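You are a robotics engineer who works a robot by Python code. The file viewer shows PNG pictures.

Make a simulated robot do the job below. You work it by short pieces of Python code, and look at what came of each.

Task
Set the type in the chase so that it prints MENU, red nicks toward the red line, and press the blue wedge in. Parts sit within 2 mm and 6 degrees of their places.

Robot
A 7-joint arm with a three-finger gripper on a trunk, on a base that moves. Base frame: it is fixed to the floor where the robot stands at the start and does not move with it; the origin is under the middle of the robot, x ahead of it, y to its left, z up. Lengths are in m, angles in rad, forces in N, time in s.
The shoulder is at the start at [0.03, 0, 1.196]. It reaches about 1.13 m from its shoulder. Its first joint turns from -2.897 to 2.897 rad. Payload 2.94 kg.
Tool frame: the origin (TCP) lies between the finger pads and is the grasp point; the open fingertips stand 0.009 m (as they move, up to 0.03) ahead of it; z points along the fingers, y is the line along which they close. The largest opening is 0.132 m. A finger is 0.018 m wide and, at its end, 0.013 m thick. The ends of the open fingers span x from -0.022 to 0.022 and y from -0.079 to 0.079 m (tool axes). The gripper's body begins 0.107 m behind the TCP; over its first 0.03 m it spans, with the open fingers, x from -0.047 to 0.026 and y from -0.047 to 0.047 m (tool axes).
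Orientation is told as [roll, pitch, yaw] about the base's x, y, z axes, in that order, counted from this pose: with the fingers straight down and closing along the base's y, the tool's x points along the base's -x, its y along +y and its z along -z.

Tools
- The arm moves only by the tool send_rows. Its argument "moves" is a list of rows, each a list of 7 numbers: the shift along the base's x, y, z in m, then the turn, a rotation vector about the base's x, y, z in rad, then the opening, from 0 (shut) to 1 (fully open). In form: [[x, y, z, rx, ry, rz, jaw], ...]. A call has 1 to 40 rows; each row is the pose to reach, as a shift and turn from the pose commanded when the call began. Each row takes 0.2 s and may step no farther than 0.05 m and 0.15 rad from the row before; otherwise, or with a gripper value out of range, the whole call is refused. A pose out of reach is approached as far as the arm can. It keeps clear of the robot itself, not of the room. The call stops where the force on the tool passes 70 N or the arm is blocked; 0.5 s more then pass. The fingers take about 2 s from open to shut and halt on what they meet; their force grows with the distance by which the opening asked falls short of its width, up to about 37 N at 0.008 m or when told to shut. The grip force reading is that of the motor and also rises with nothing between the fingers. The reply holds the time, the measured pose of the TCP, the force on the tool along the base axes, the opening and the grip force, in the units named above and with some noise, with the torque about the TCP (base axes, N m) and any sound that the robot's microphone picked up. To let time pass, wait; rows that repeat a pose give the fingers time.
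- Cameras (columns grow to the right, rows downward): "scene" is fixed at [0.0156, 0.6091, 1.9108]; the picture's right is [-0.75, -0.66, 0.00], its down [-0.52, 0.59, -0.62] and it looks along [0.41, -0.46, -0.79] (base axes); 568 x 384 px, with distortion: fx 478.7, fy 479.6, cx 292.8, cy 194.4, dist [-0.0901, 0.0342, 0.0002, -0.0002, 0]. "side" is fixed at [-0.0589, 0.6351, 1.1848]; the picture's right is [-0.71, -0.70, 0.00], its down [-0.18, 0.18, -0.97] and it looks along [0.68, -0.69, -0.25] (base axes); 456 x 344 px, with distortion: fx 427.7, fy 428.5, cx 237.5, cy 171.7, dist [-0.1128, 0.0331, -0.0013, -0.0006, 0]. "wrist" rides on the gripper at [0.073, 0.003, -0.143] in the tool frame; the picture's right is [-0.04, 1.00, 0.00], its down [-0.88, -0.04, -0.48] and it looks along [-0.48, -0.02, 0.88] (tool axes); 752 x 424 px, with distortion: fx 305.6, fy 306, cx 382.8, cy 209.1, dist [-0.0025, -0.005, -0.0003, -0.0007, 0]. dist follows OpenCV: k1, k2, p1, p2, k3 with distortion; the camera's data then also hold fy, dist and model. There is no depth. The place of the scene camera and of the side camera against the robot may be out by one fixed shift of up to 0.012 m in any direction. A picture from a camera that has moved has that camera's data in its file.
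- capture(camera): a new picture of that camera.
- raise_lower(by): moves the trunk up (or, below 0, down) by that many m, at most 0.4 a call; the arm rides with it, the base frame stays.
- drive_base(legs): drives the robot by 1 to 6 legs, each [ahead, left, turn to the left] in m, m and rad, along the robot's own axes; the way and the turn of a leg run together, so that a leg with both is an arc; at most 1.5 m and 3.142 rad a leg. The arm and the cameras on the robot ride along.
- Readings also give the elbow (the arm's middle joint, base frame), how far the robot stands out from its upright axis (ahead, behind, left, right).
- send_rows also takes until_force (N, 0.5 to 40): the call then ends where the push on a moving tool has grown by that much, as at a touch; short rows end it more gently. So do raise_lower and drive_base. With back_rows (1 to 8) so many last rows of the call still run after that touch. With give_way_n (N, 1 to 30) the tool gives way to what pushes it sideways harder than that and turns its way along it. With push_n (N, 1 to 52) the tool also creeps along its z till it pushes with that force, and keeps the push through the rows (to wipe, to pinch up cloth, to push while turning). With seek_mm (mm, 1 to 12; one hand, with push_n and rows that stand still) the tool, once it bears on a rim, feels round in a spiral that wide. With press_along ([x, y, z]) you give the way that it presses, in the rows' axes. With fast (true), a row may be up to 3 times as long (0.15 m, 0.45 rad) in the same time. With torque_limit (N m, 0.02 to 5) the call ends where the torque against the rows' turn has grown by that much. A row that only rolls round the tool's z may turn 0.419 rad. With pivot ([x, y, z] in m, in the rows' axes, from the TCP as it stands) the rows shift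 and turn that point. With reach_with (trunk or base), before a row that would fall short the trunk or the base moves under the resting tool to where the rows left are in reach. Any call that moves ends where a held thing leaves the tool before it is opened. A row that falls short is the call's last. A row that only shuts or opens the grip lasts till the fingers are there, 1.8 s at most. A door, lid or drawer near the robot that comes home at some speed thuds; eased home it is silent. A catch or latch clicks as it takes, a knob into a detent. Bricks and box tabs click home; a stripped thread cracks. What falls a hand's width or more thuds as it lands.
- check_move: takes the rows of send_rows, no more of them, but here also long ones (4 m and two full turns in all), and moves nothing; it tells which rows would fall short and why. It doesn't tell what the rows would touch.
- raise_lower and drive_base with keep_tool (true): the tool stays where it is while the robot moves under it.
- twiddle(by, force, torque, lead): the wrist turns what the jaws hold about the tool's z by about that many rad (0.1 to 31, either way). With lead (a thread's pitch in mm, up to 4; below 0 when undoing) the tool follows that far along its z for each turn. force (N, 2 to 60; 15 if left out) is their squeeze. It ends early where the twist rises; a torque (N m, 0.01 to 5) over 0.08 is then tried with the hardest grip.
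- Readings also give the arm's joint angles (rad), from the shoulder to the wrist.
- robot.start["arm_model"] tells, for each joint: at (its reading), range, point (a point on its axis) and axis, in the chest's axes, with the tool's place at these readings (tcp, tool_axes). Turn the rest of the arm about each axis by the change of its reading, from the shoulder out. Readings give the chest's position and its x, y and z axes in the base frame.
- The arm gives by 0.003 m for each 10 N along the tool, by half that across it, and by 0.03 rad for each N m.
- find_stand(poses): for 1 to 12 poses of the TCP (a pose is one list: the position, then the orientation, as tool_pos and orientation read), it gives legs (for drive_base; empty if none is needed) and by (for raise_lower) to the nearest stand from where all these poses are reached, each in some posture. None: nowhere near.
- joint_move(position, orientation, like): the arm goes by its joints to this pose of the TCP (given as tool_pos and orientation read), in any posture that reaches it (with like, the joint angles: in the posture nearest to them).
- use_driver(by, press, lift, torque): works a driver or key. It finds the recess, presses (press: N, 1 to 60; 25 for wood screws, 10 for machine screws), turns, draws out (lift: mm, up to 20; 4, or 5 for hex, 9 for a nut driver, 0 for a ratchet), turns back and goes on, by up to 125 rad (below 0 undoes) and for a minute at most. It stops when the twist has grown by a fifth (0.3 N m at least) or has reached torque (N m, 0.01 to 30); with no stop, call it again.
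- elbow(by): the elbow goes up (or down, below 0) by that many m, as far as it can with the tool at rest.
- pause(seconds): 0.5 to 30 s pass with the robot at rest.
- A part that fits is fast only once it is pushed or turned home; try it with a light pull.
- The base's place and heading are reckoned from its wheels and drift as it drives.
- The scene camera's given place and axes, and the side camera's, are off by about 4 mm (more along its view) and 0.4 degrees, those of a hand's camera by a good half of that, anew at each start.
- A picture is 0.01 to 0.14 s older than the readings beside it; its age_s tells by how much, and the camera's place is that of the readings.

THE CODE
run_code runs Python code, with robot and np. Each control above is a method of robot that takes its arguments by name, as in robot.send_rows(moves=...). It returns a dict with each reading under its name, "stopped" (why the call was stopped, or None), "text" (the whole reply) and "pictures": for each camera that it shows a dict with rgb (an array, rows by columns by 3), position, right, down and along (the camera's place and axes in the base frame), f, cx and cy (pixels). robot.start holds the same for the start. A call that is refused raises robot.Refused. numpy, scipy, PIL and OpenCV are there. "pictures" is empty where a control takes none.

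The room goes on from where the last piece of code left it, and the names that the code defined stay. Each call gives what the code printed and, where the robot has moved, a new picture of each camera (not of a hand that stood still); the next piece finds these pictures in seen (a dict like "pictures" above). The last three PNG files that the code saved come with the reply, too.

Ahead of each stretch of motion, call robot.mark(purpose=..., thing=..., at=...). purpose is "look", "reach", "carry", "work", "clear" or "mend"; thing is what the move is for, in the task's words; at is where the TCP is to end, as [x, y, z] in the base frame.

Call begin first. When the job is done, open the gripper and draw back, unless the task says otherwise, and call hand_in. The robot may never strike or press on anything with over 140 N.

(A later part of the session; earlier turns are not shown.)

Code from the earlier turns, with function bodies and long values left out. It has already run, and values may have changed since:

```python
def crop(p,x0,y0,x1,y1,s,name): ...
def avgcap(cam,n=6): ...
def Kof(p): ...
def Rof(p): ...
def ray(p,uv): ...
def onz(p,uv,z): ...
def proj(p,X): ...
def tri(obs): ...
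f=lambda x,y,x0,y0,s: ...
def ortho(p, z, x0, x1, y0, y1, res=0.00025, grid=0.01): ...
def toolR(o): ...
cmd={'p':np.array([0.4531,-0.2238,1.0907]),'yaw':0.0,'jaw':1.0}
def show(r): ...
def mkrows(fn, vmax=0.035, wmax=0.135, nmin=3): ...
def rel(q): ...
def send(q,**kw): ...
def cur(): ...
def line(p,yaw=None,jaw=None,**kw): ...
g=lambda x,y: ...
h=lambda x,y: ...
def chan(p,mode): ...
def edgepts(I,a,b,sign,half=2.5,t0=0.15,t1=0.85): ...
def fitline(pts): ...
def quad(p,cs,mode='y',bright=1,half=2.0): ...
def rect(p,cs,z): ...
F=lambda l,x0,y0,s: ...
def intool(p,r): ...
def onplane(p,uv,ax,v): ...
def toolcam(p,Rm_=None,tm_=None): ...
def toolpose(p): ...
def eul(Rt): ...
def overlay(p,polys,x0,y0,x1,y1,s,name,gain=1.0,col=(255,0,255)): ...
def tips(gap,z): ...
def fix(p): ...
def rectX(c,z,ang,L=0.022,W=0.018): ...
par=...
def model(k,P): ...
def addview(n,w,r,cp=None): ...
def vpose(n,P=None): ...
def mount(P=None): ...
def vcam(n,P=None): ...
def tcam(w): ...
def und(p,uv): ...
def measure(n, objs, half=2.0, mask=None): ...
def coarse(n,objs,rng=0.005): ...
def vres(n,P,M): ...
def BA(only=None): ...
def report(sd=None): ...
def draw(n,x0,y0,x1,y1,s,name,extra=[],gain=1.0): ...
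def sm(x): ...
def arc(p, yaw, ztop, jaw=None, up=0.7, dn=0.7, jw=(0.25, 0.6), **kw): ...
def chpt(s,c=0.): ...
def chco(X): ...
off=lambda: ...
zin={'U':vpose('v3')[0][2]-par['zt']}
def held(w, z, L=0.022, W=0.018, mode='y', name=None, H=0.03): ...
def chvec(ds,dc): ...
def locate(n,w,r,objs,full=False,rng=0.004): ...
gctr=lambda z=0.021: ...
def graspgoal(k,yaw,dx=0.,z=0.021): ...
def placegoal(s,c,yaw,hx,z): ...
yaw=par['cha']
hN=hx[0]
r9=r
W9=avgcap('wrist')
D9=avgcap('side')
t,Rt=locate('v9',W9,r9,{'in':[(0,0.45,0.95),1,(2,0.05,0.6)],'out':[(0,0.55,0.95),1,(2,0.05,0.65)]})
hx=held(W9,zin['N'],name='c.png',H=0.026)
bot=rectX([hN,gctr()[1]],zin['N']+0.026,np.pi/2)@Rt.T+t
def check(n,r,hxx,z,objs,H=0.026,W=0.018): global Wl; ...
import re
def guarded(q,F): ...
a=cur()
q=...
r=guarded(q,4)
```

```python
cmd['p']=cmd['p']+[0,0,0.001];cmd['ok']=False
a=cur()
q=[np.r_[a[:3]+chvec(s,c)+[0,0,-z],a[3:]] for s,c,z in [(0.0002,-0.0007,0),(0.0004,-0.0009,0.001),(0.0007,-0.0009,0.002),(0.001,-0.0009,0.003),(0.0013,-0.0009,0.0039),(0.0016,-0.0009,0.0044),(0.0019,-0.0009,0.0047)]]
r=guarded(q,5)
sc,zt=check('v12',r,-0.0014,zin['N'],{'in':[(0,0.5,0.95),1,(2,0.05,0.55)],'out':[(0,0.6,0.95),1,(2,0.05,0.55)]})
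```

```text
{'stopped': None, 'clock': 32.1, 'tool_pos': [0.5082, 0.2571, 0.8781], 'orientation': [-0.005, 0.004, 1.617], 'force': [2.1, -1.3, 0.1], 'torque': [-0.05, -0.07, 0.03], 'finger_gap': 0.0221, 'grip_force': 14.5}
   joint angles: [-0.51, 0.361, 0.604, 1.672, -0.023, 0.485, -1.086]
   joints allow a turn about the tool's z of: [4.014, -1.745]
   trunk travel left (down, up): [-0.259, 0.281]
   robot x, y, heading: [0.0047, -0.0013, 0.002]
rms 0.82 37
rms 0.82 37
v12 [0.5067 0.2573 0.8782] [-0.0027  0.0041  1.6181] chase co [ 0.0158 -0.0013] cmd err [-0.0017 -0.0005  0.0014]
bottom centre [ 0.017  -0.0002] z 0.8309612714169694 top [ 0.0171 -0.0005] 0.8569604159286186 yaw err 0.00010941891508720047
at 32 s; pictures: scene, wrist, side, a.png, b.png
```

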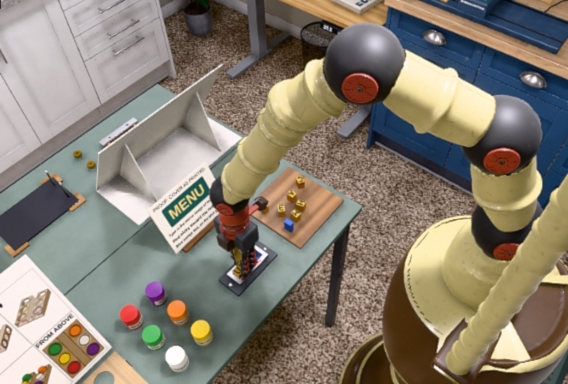

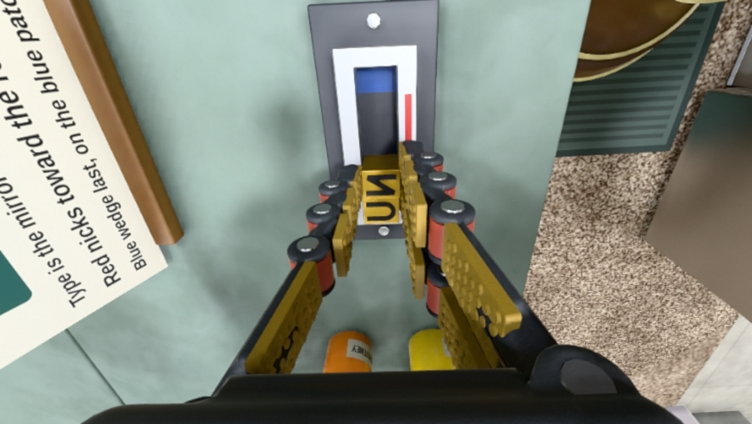

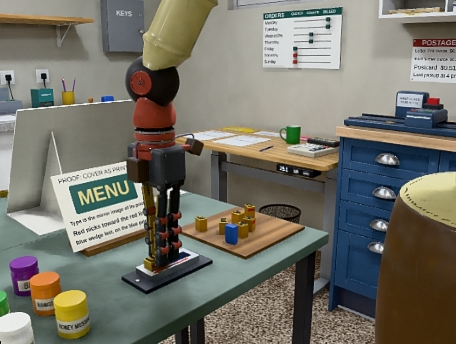

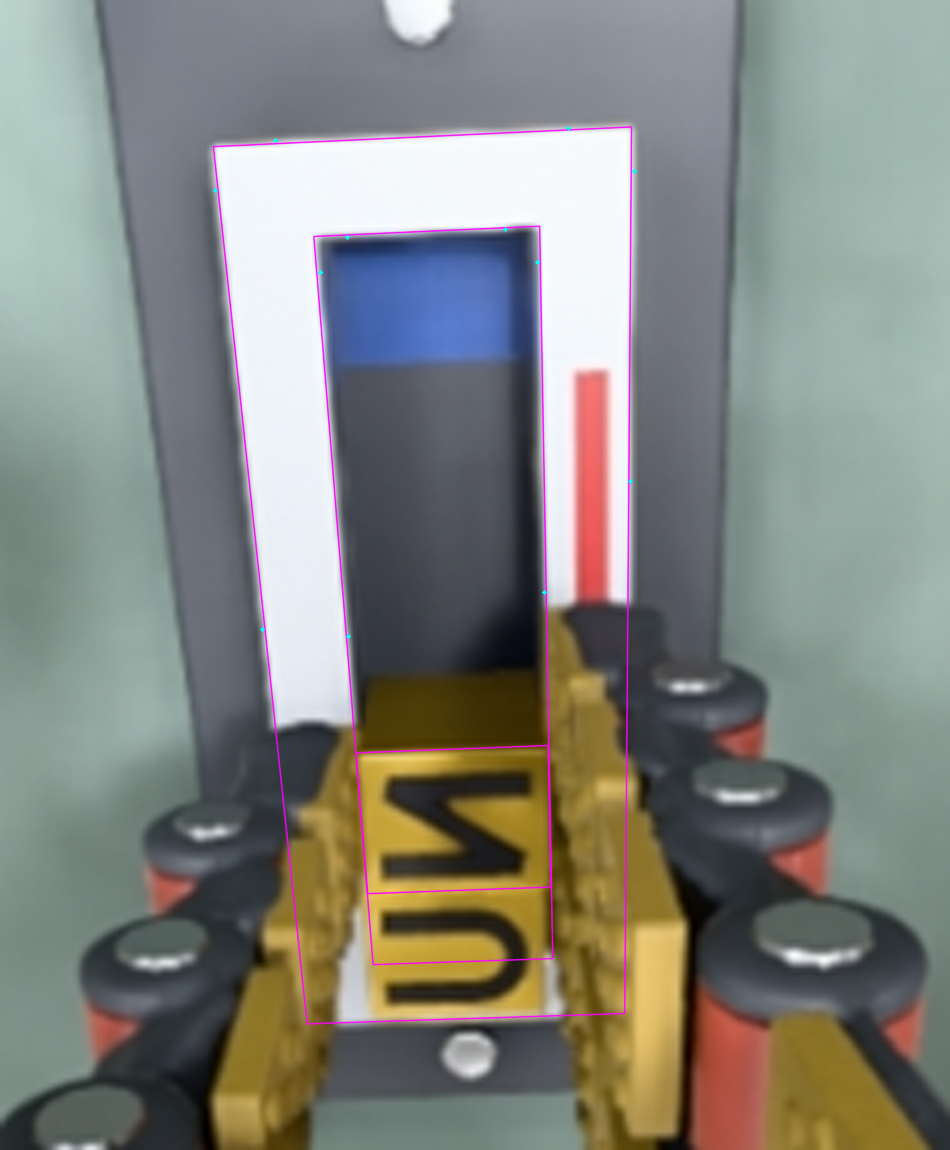

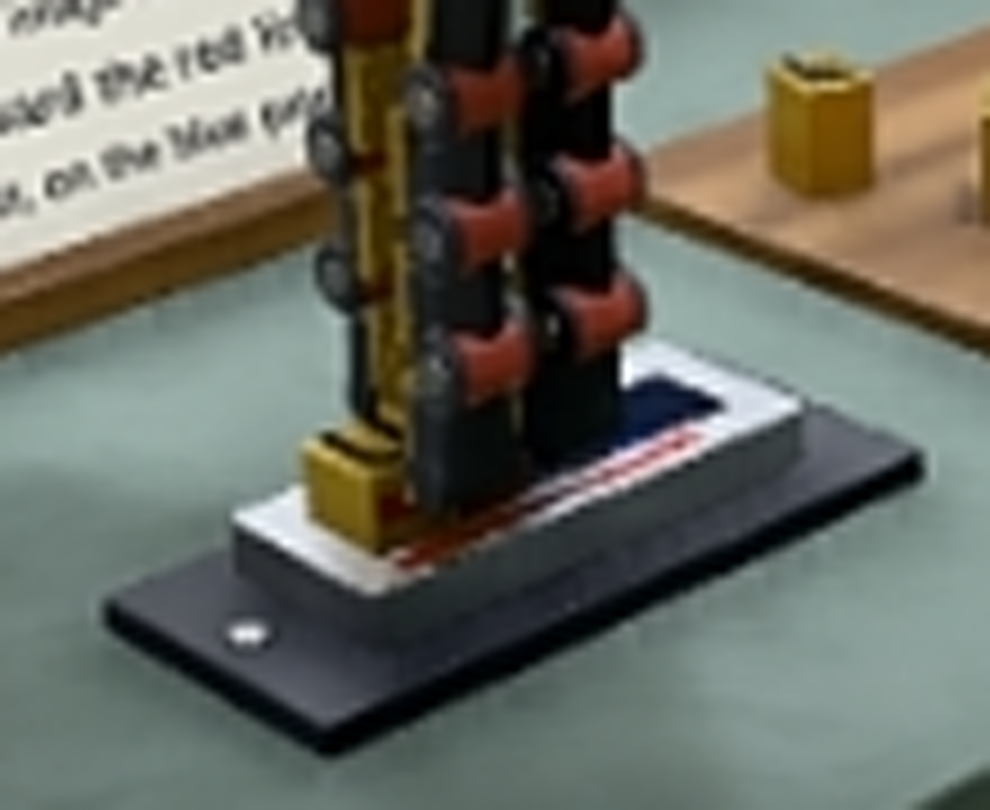

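```python
robot.mark(purpose='clear',thing='type N',at=cmd['p'].tolist())
r=send([np.r_[cur()[:4],0.235]])
Wr=avgcap('wrist',3)
yaw=par['Ea']+np.pi/2-np.radians(5);goal=graspgoal('E',yaw,0.0015)
robot.mark(purpose='reach',thing='type E',at=goal.tolist())
q=arc(goal+[0,0,0.024]-off(),yaw,0.928,0.235,up=0.5,dn=0.3);print(len(q))
r=send(q)
W13=avgcap('wrist');D=avgcap('side')
t,Rt=locate('v13',W13,r,dict.fromkeys('HME'))
def foot(gap,th=0.013,z=0.021):
    return [np.array([[a,y,z],[b,y,z],[b,y+np.sign(y)*th,z],[a,y+np.sign(y)*th,z]])+gctr(0) for a,b,y in [(-.009,.009,-gap/2),(.004,.022,gap/2),(-.022,-.004,gap/2)]]
goal=np.array([par['Ex'],par['Ey'],par['zt']])-Rt@(gctr()+[0.0015,0,0]);print(goal-t)
draw('v13',270,0,610,260,4,'a.png',[x@Rt.T+goal for x in foot(0.031)]+[model('wedge',par)])
print('M in tool',(model('M',par)-goal)@Rt-gctr(0));print('wedge in tool',(model('wedge',par)-goal)@Rt-gctr(0))
crop(D,110,190,320,300,6,'b.png');crop(Wr,290,20,480,250,4,'c.png')
```

```text
{'stopped': None, 'clock': 33.1, 'tool_pos': [0.5069, 0.258, 0.8798], 'orientation': [0.002, -0.002, 1.618], 'force': [0.5, 0.0, 0.7], 'torque': [-0.02, 0.02, 0.0], 'finger_gap': 0.031, 'grip_force': 0.0}
   mean force: [0.84, -0.73, -0.2]
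   joint angles: [-0.508, 0.363, 0.604, 1.67, -0.009, 0.487, -1.103]
   joints allow a turn about the tool's z of: [4.014, -1.745]
   trunk travel left (down, up): [-0.259, 0.281]
   robot x, y, heading: [0.0047, -0.0013, 0.002]
10
{'stopped': None, 'clock': 35.6, 'tool_pos': [0.5524, 0.0644, 0.9035], 'orientation': [-0.005, 0.001, 0.772], 'force': [0.1, -0.3, 0.3], 'torque': [0.01, 0.0, -0.06], 'finger_gap': 0.031, 'grip_force': 0.2}
   joint angles: [-0.126, 0.286, 0.606, 1.728, -0.007, 0.503, -0.639]
   joints allow a turn about the tool's z of: [3.665, -2.269]
   trunk travel left (down, up): [-0.259, 0.281]
   robot x, y, heading: [0.0047, -0.0013, 0.002]
rms 0.75 49
rms 0.75 49
v13 [0.552  0.0649 0.9027] [-0.0031  0.0016  0.7718] chase co [-0.1785  0.0349] cmd err [-0.0036  0.0005  0.0018]
[ 0.0022  0.0002 -0.026 ]
M in tool [[0.0258 0.0166 0.021 ]
 [0.0396 0.0331 0.021 ]
 [0.0529 0.0219 0.021 ]
 [0.0391 0.0054 0.021 ]]
wedge in tool [[0.0071 0.052  0.0084]
 [0.0237 0.0651 0.0084]
 [0.0323 0.0541 0.0085]
 [0.0156 0.041  0.0085]]
at 36 s; pictures: scene, wrist, side, a.png, b.png, c.png
```

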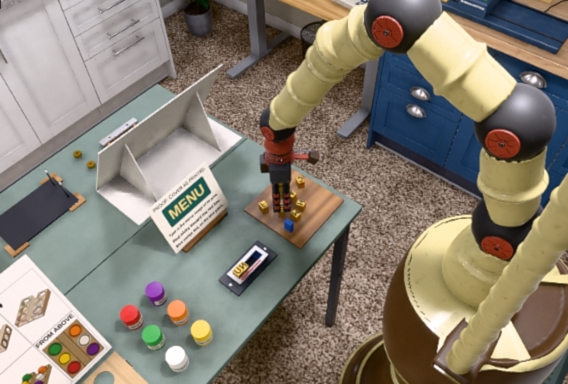

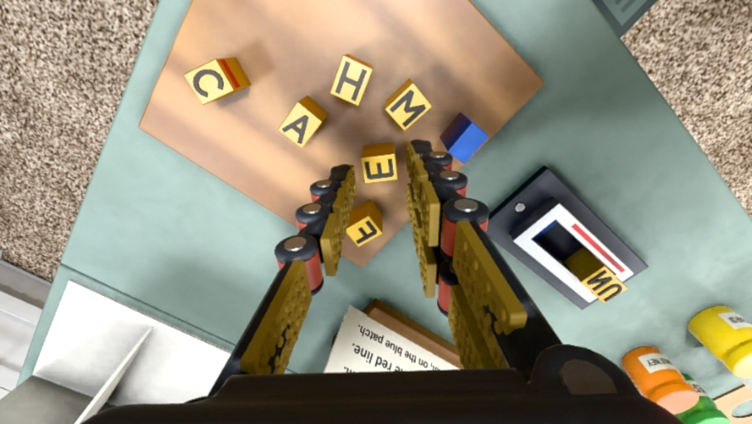

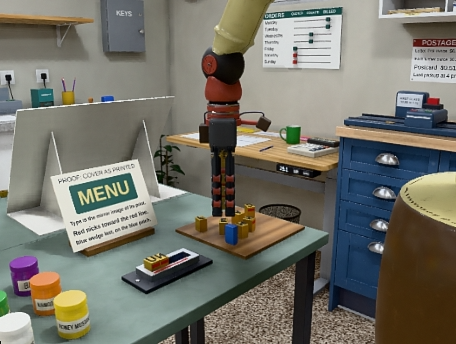

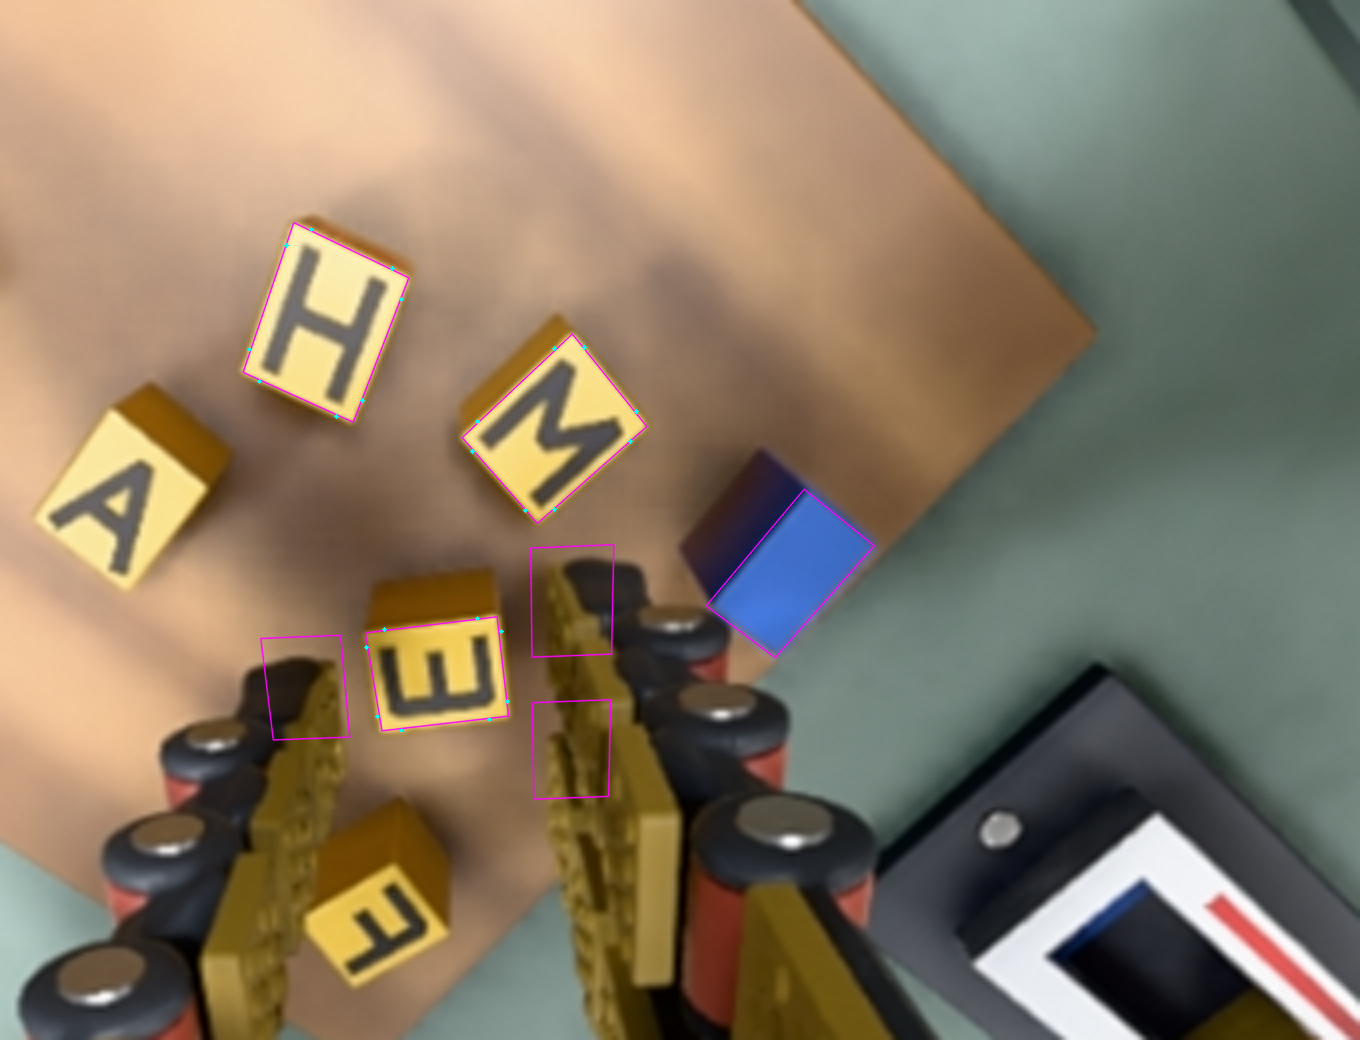

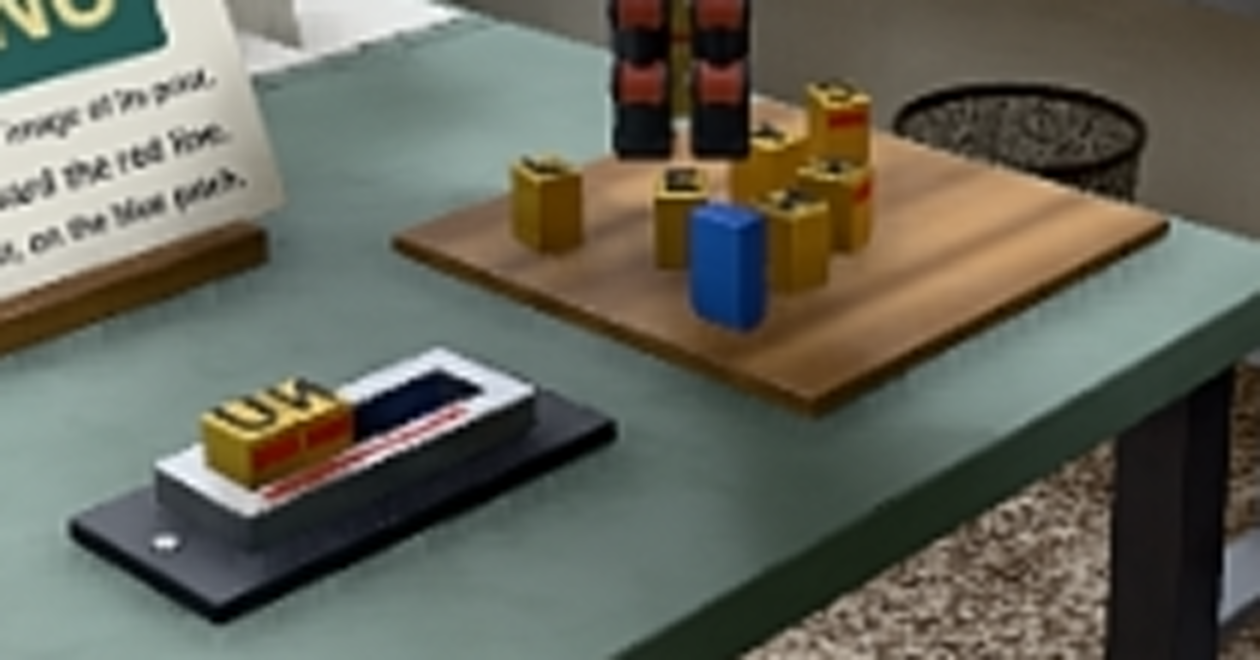

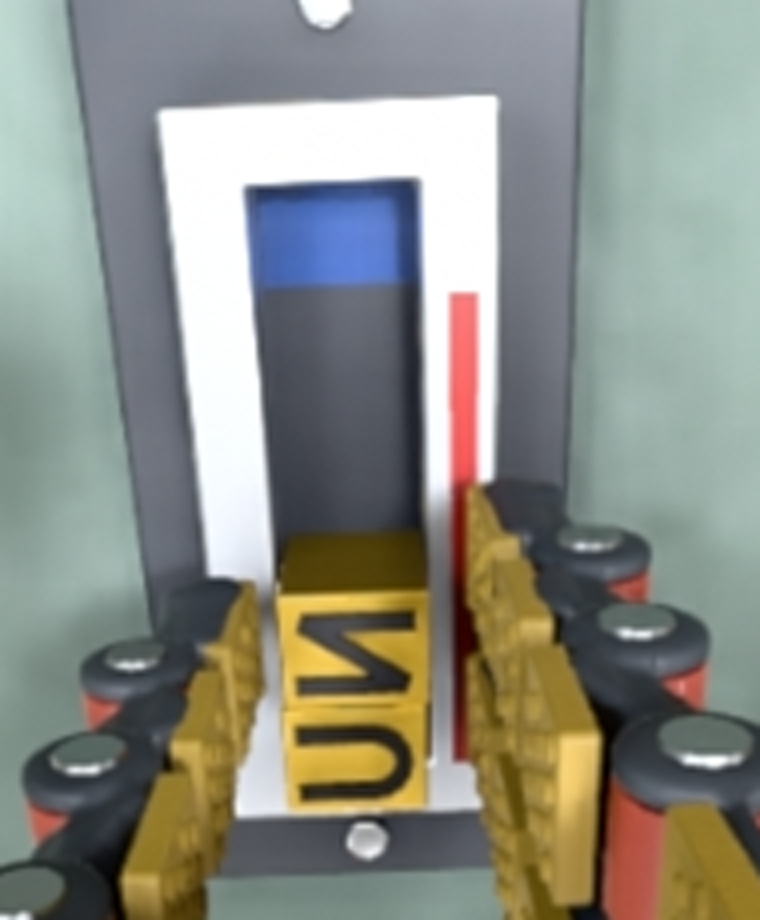

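```python
goal=goal+[0,0,0.0005]
robot.mark(purpose='reach',thing='type E',at=goal.tolist())
a=cur();d=goal-t
q=[np.r_[a[:3]+d*[u,u,w],a[3:]] for u,w in [(0.5,0.12),(1,0.36),(1,0.64),(1,0.88),(1,1)]]
q.append(np.r_[q[-1][:4],0.14])
r=send(q)
W14=avgcap('wrist')
t,Rt=locate('v14',W14,r,dict.fromkeys('HMC'))
zin['E']=t[2]-par['zt'];print(zin)
hx=held(W14,zin['E'],name='a.png',H=0.026)
```

```text
{'stopped': None, 'clock': 37.5, 'tool_pos': [0.5564, 0.0648, 0.8776], 'orientation': [-0.005, 0.002, 0.773], 'force': [-0.7, -0.4, 0.4], 'torque': [0.0, -0.03, -0.03], 'finger_gap': 0.0222, 'grip_force': 11.7}
   joint angles: [-0.126, 0.339, 0.623, 1.695, -0.01, 0.468, -0.639]
   joints allow a turn about the tool's z of: [3.665, -2.269]
   trunk travel left (down, up): [-0.259, 0.281]
   robot x, y, heading: [0.0047, -0.0013, 0.002]
rms 0.89 49
rms 0.89 49
v14 [0.5565 0.0648 0.8769] [-0.0031  0.0025  0.7737] chase co [-0.1788  0.0394] cmd err [-0.0013  0.0002  0.0015]
{'U': np.float64(0.021136141465933345), 'N': np.float64(0.021273909794615076), 'E': np.float64(0.02118243174365031)}
held edges {0: (np.float64(-0.0072366812312912865), np.float64(-0.00804540626650122)), 2: (np.float64(0.010652340978117299), np.float64(-0.01577203172552217))} x 0.001707829873413006
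at 38 s; pictures: scene, wrist, side, a.png
```

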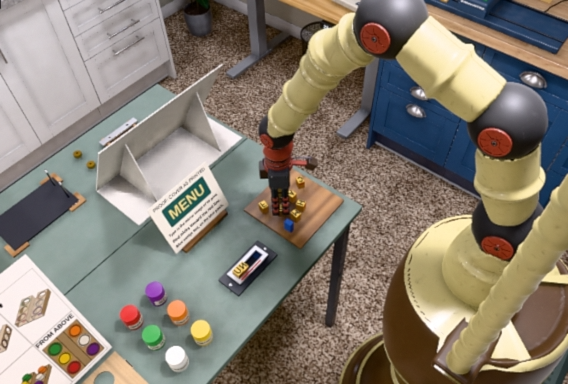

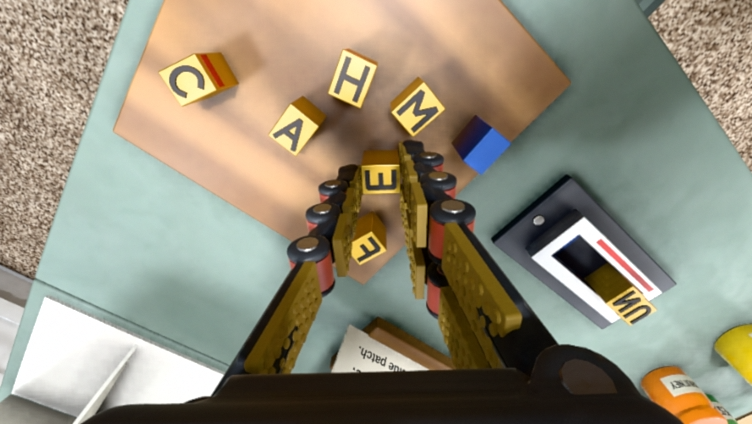

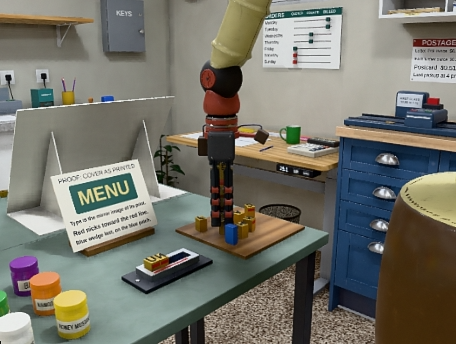

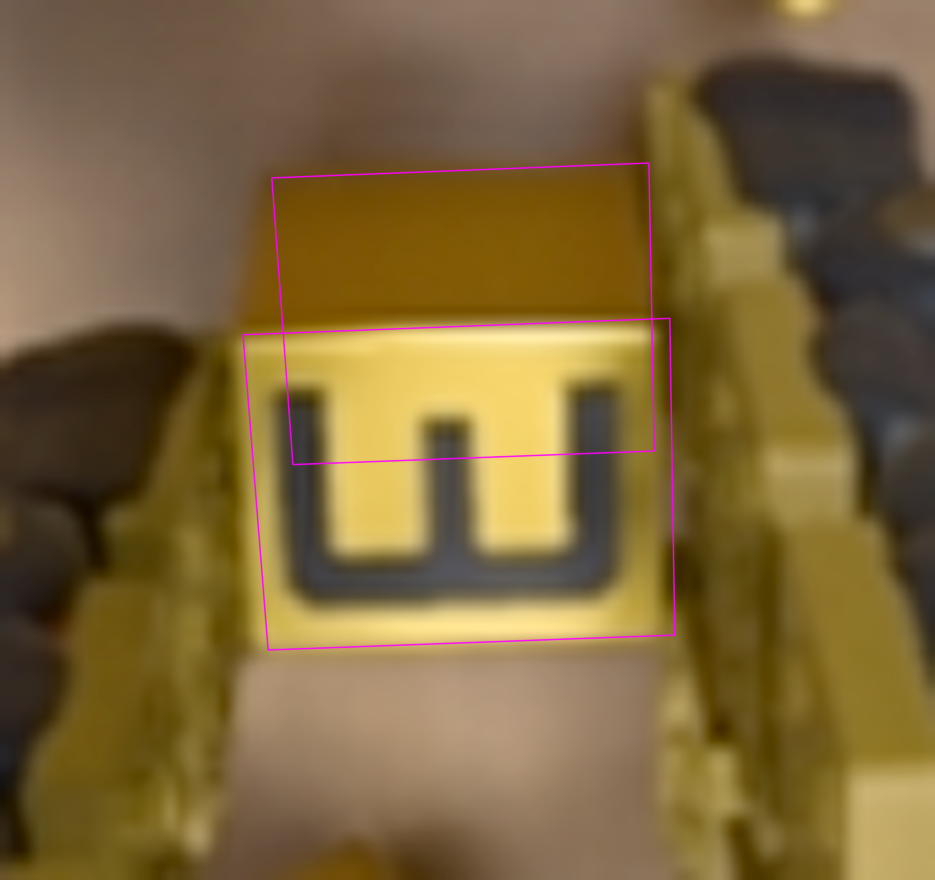

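```python
hE=hx[0];yaw=par['cha']-np.pi
robot.mark(purpose='carry',thing='type E',at=placegoal(-0.001,0,yaw,hE,0.877).tolist())
q=arc(placegoal(-0.006,0.0,yaw,hE,0.8925)-[-0.0025,0.0003,0.0015],yaw,0.934,dn=0.45);print(len(q),robot.check_move(moves=rel(q))['text'])
r=send(q)
OB={'in':[(0,0.03,0.35),(2,0.65,0.97)],'out':[(0,0.05,0.45),3,(2,0.62,0.95)]}
sc,zt=check('v15',r,hE,zin['E'],OB)
hx=held(Wl,zin['E'],name='c.png',H=0.026)
```

```text
21 every row is in reach
{'stopped': None, 'clock': 42.2, 'tool_pos': [0.5118, 0.2329, 0.8903], 'orientation': [-0.001, 0.002, -1.522], 'force': [-0.1, -0.1, -1.1], 'torque': [-0.01, 0.0, 0.0], 'finger_gap': 0.0222, 'grip_force': 14.6}
   joint angles: [-0.461, 0.321, 0.616, 1.688, -0.005, 0.497, 1.986]
   joints allow a turn about the tool's z of: [1.047, -4.887]
   trunk travel left (down, up): [-0.259, 0.281]
   robot x, y, heading: [0.0047, -0.0013, 0.002]
rms 1.65 35
rms 1.68 35
v15 [0.5134 0.2335 0.889 ] [ 0.0014  0.004  -1.5214] chase co [-0.0082  0.0043] cmd err [ 0.0011 -0.0001 -0.002 ]
bottom centre [-0.0064  0.0034] z 0.8418246425645164 top [-0.0065  0.0036] 0.8678246847320462 yaw err 0.0022871860315998305
held edges {0: (np.float64(-0.007181442767866503), np.float64(0.014164481164550349)), 2: (np.float64(0.010523685728766018), np.float64(-0.032632908226752244))} x 0.0016711214804497575
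at 42 s; pictures: scene, wrist, side, a.png, b.png, c.png
```

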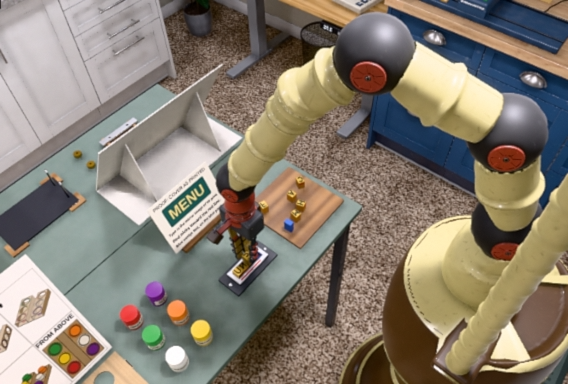

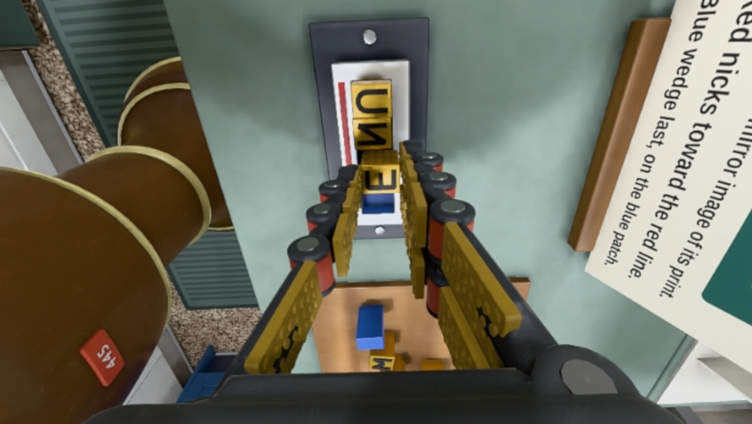

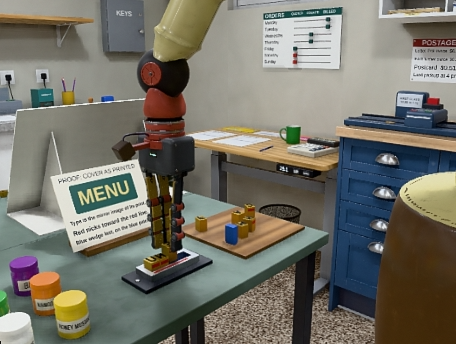

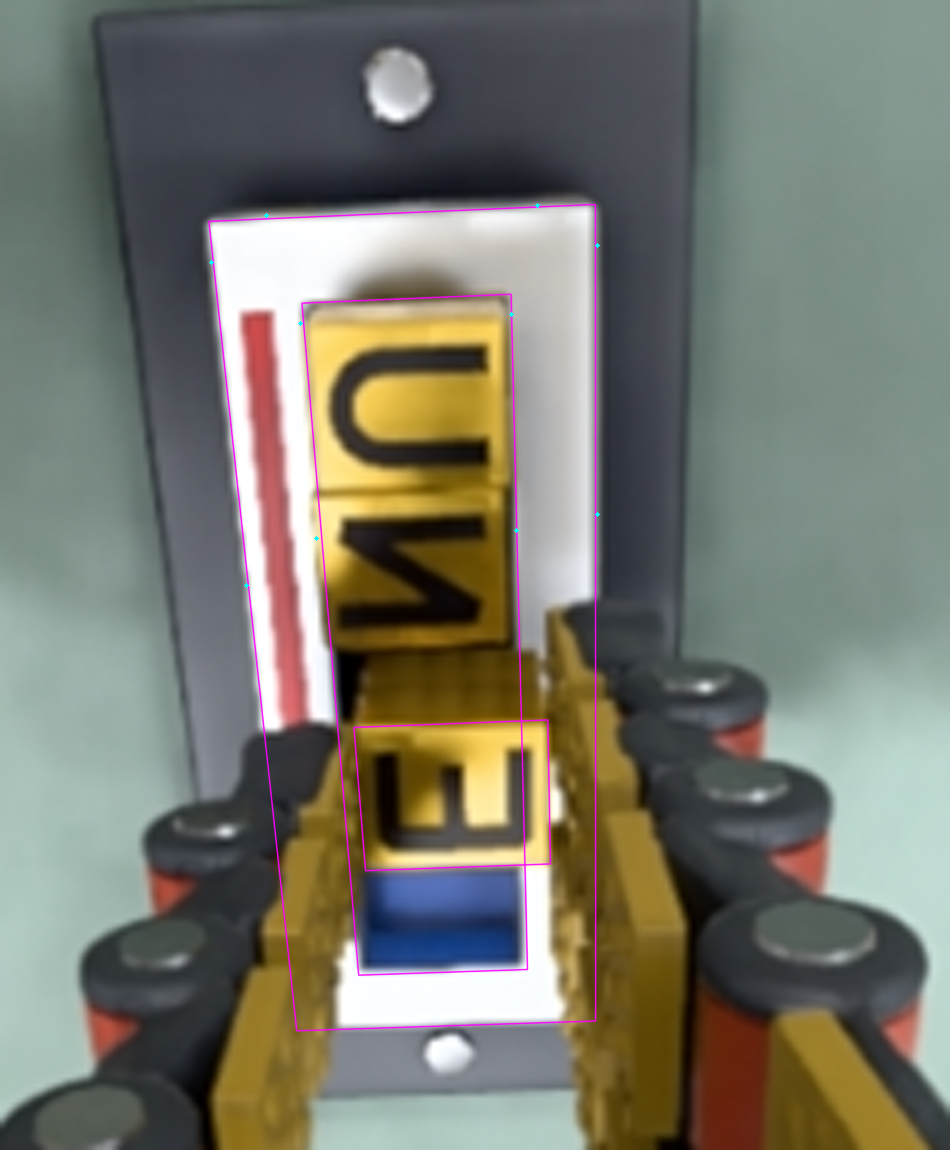

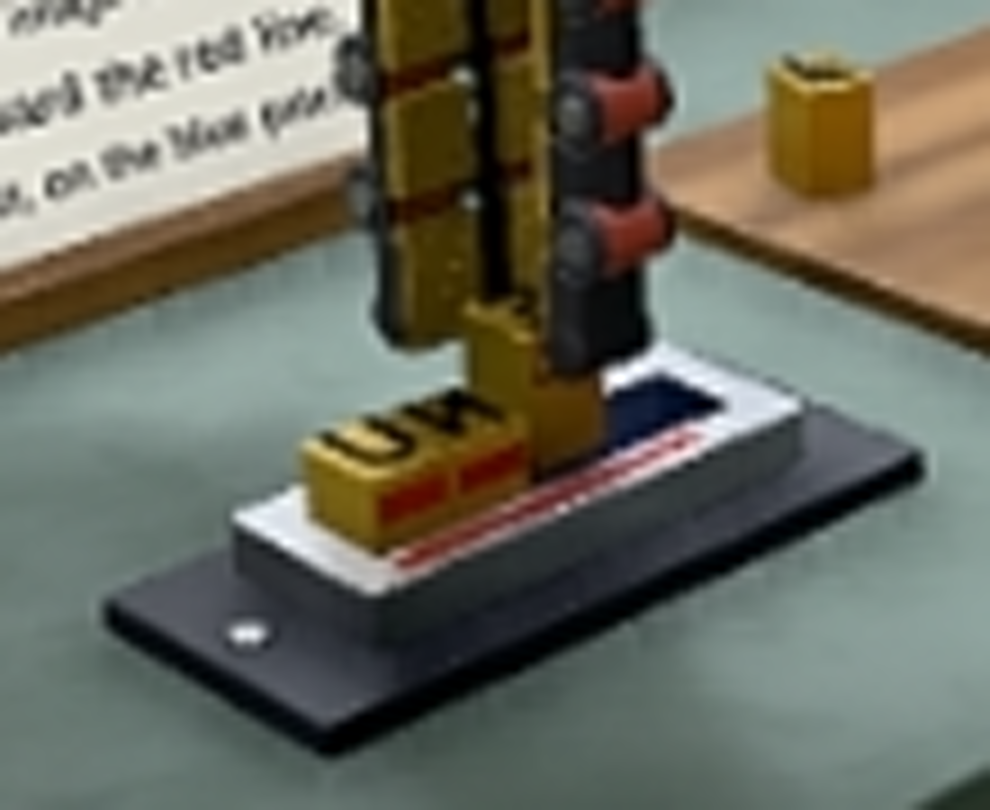

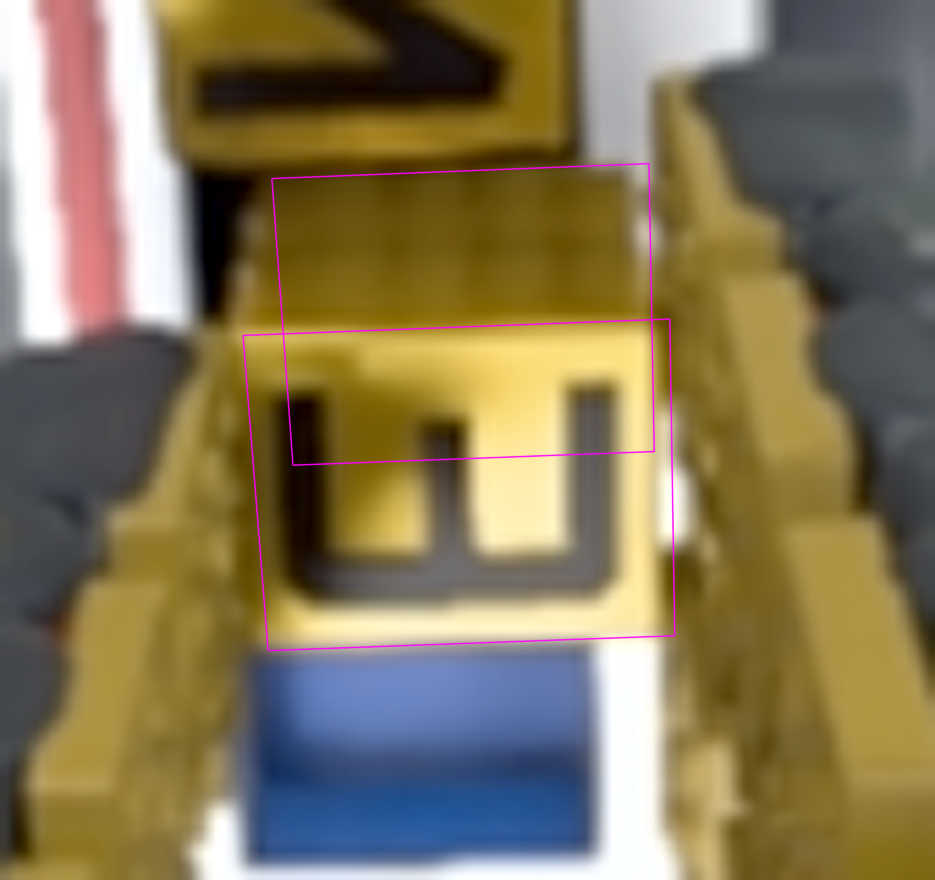

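```python
OB={'in':[1,(0,0.82,0.97),(2,0.03,0.18)],'out':[(0,0.05,0.45),(1,0.25,0.8),3,(2,0.62,0.95)]}
sc,zt=check('v15',r,hE,zin['E'],OB)
c=vcam('v15')
for nm,uv in [('U far-left',(306,321)),('U far-right',(509,314)),('UN l',(317,493)),('UN r',(511,486)),('N near l',(326,650)),('N near r',(511,642))]:
    print(nm,chco(onz(c,f(*uv,290,20,5),par['zt'])))
for nm,uv in [('E bot l',(262,172)),('E bot r',(632,163))]:
    print(nm,chco(onz(c,f(*uv,340,135,11),zt-0.026)))
for dz in (0.009,0.011,0.013): print('blue crease',dz,chco(onz(c,f(420,768,340,135,11),par['zc']-dz)))
```

```text
rms 0.95 37
rms 1.23 39
v15 [0.5135 0.2336 0.8898] [ 0.0014  0.0039 -1.5205] chase co [-0.0082  0.0044] cmd err [ 0.0011 -0.     -0.0012]
bottom centre [-0.0063  0.0035] z 0.842627889036456 top [-0.0064  0.0037] 0.868627948343024 yaw err 0.003155325630057604
U far-left [ 0.0441 -0.0103]
U far-right [0.044  0.0117]
UN l [ 0.0259 -0.0107]
UN r [0.0259 0.0114]
N near l [ 0.0076 -0.0112]
N near r [0.0077 0.0109]
E bot l [ 0.003  -0.0071]
E bot r [0.0027 0.0145]
blue crease 0.009 [-0.042  -0.0002]
blue crease 0.011 [-0.043  -0.0003]
blue crease 0.013 [-0.044  -0.0004]
at 42 s; pictures: a.png, b.png
```

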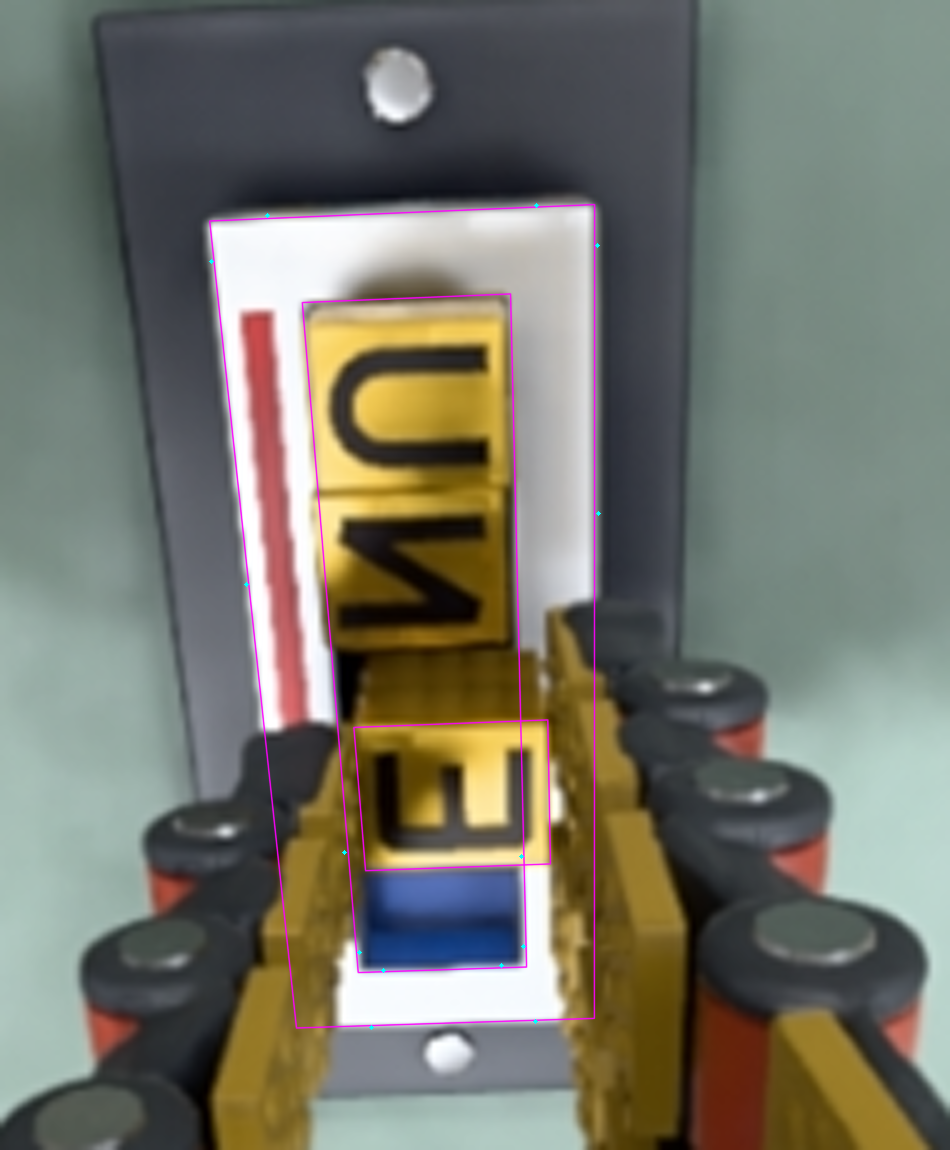

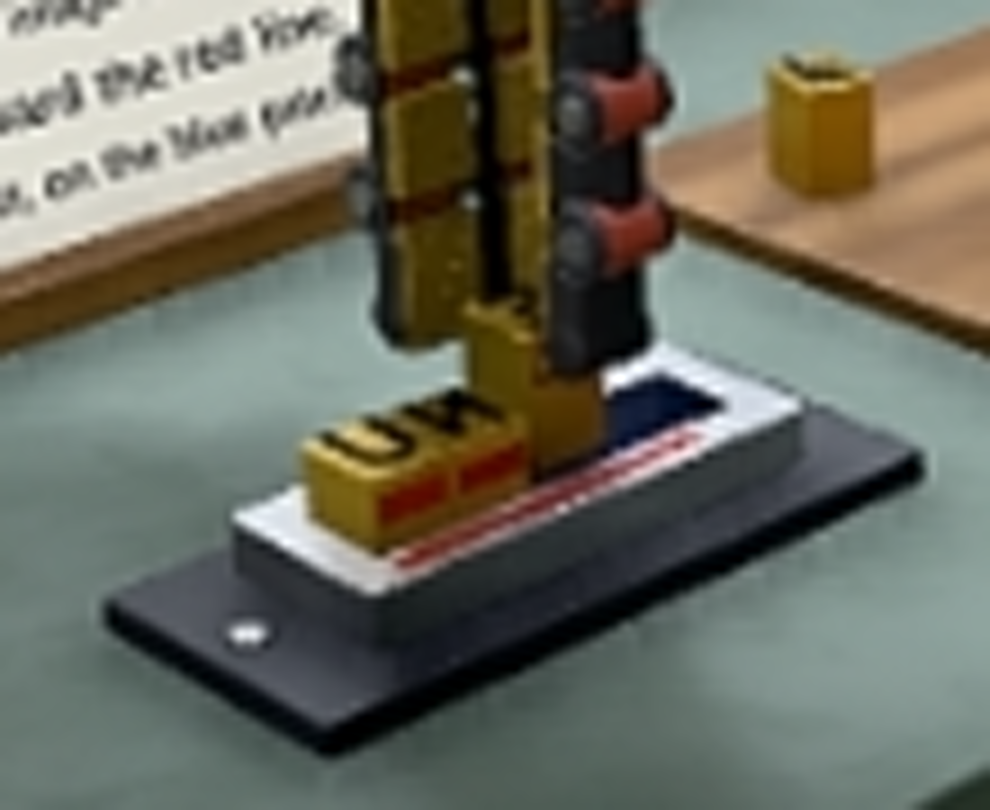

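```python
OB={'in':[1,(0,0.86,0.98),(2,0.02,0.14)],'out':[(0,0.05,0.45),(1,0.25,0.8),3,(2,0.62,0.95)]}
r=send(line(cmd['p']+chvec(0.003,-0.0032)+[0,0,-0.0005]))
sc,zt=check('v16',r,hE,zin['E'],OB)
```

```text
{'stopped': None, 'clock': 43.1, 'tool_pos': [0.5089, 0.2356, 0.8923], 'orientation': [-0.003, 0.0, -1.522], 'force': [-0.4, 0.5, -1.7], 'torque': [0.01, -0.03, 0.0], 'finger_gap': 0.0222, 'grip_force': 14.0}
   joint angles: [-0.468, 0.319, 0.616, 1.691, -0.005, 0.501, 1.995]
   joints allow a turn about the tool's z of: [0.873, -4.887]
   trunk travel left (down, up): [-0.259, 0.281]
   robot x, y, heading: [0.0047, -0.0013, 0.002]
rms 1.22 39
rms 1.16 39
v16 [0.5095 0.2362 0.8916] [-0.0004  0.0019 -1.5197] chase co [-0.0055  0.0006] cmd err [ 0.0006 -0.0003  0.0011]
bottom centre [-0.0037 -0.0004] z 0.8444320380317901 top [-0.0037 -0.0002] 0.87043191571674 yaw err 0.003921461427889739
at 43 s; pictures: scene, wrist, side, a.png, b.png
```

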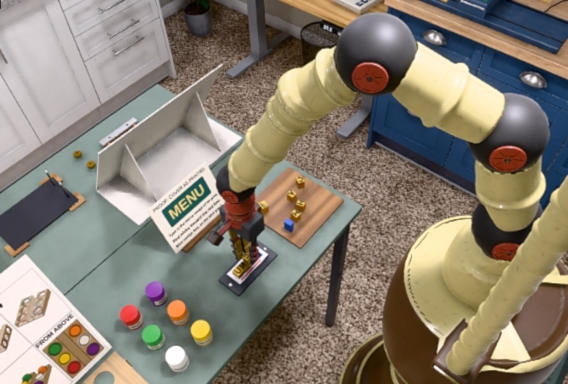

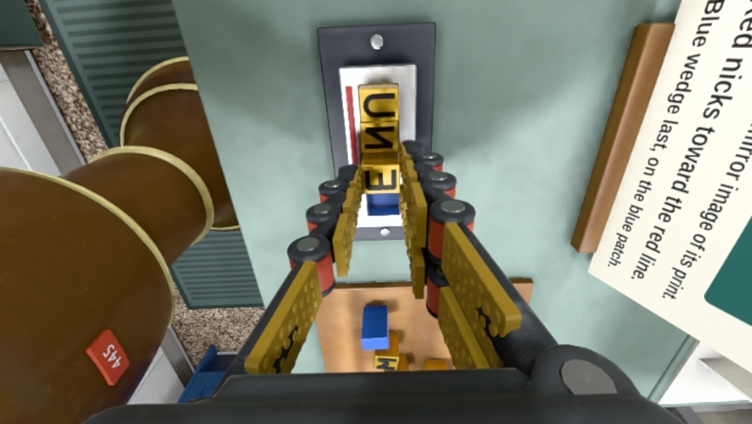

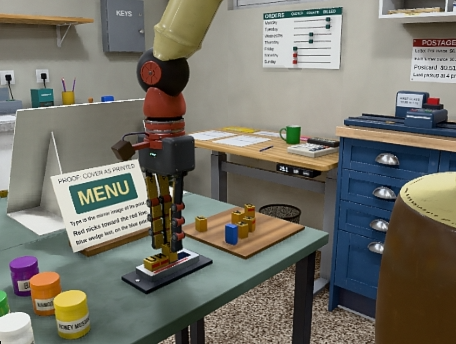

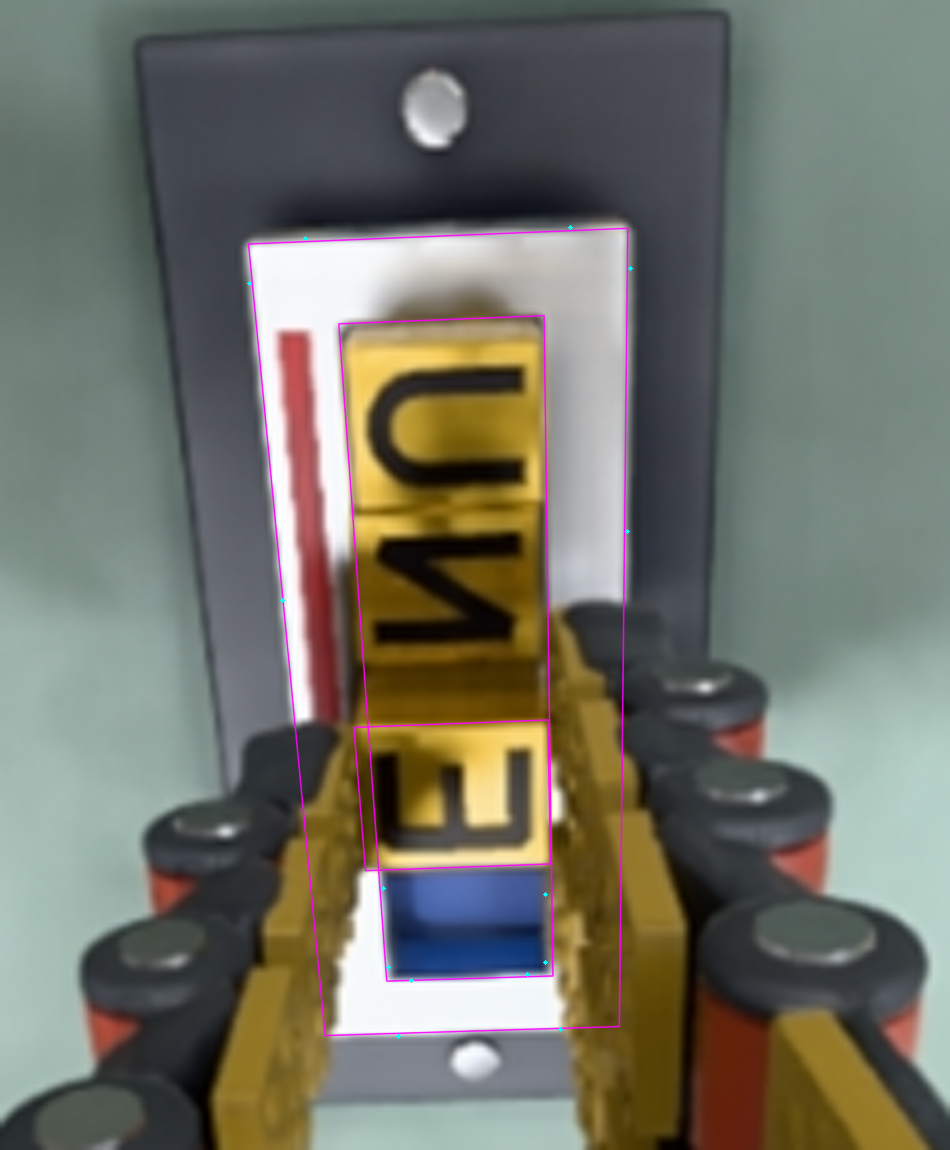

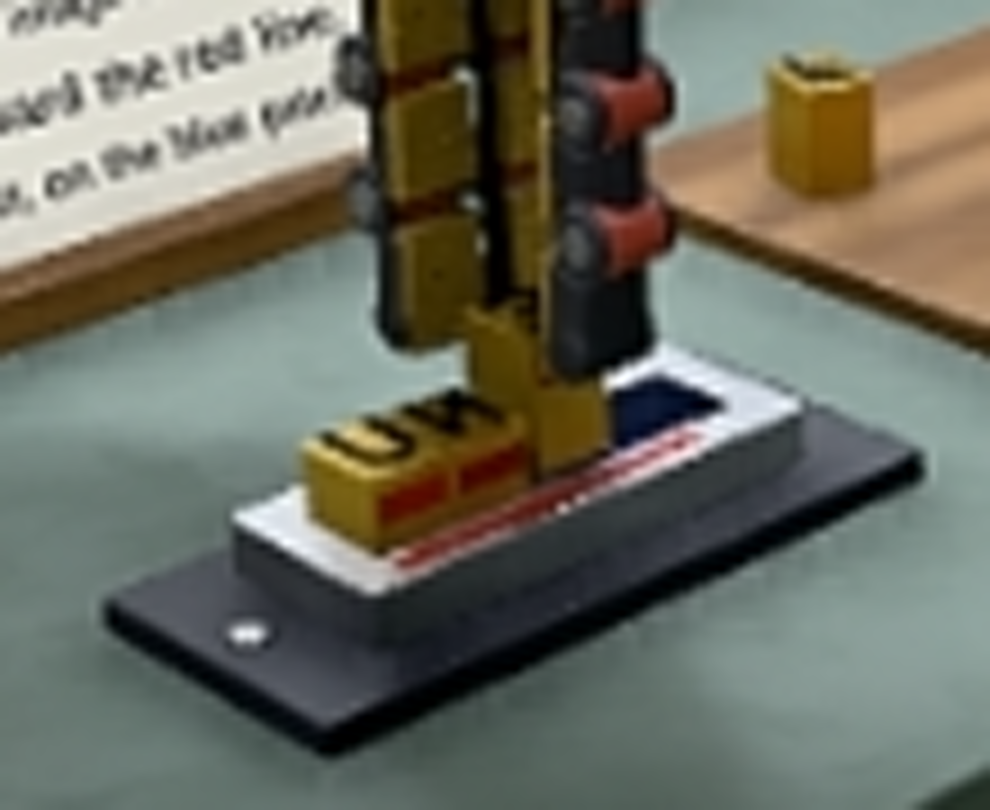

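```python
a=cur()
q=[np.r_[a[:3]+chvec(s,0.0005)+[0,0,-z],a[3:]] for s,z in [(0.0002,0.001),(0.0004,0.0025),(0.0005,0.004),(0.0006,0.006),(0.0008,0.008),(0.001,0.010),(0.0014,0.0115),(0.0019,0.0124),(0.0024,0.0128),(0.0028,0.013)]]
r=guarded(q,5)
OB={'in':[1],'out':[(0,0.05,0.45),(1,0.3,0.7),3,(2,0.66,0.95)]}
sc,zt=check('v17',r,hE,zin['E'],OB)
```

```text
{'stopped': None, 'clock': 45.3, 'tool_pos': [0.5098, 0.2386, 0.8797], 'orientation': [-0.003, 0.002, -1.522], 'force': [0.8, 0.5, -0.2], 'torque': [-0.01, -0.04, 0.0], 'finger_gap': 0.0222, 'grip_force': 14.8}
   joint angles: [-0.471, 0.339, 0.625, 1.681, -0.005, 0.48, 1.998]
   joints allow a turn about the tool's z of: [0.873, -4.887]
   trunk travel left (down, up): [-0.259, 0.281]
   robot x, y, heading: [0.0047, -0.0013, 0.002]
rms 0.86 35
rms 0.86 35
v17 [0.5092 0.2381 0.8788] [-0.0013  0.0027 -1.5228] chase co [-0.0035  0.0004] cmd err [-0.0001 -0.0011  0.0013]
bottom centre [-0.0016 -0.0006] z 0.8316435169125298 top [-0.0017 -0.0004] 0.857643144979985 yaw err 0.0007985727131298859
at 45 s; pictures: scene, wrist, side, a.png, b.png
```

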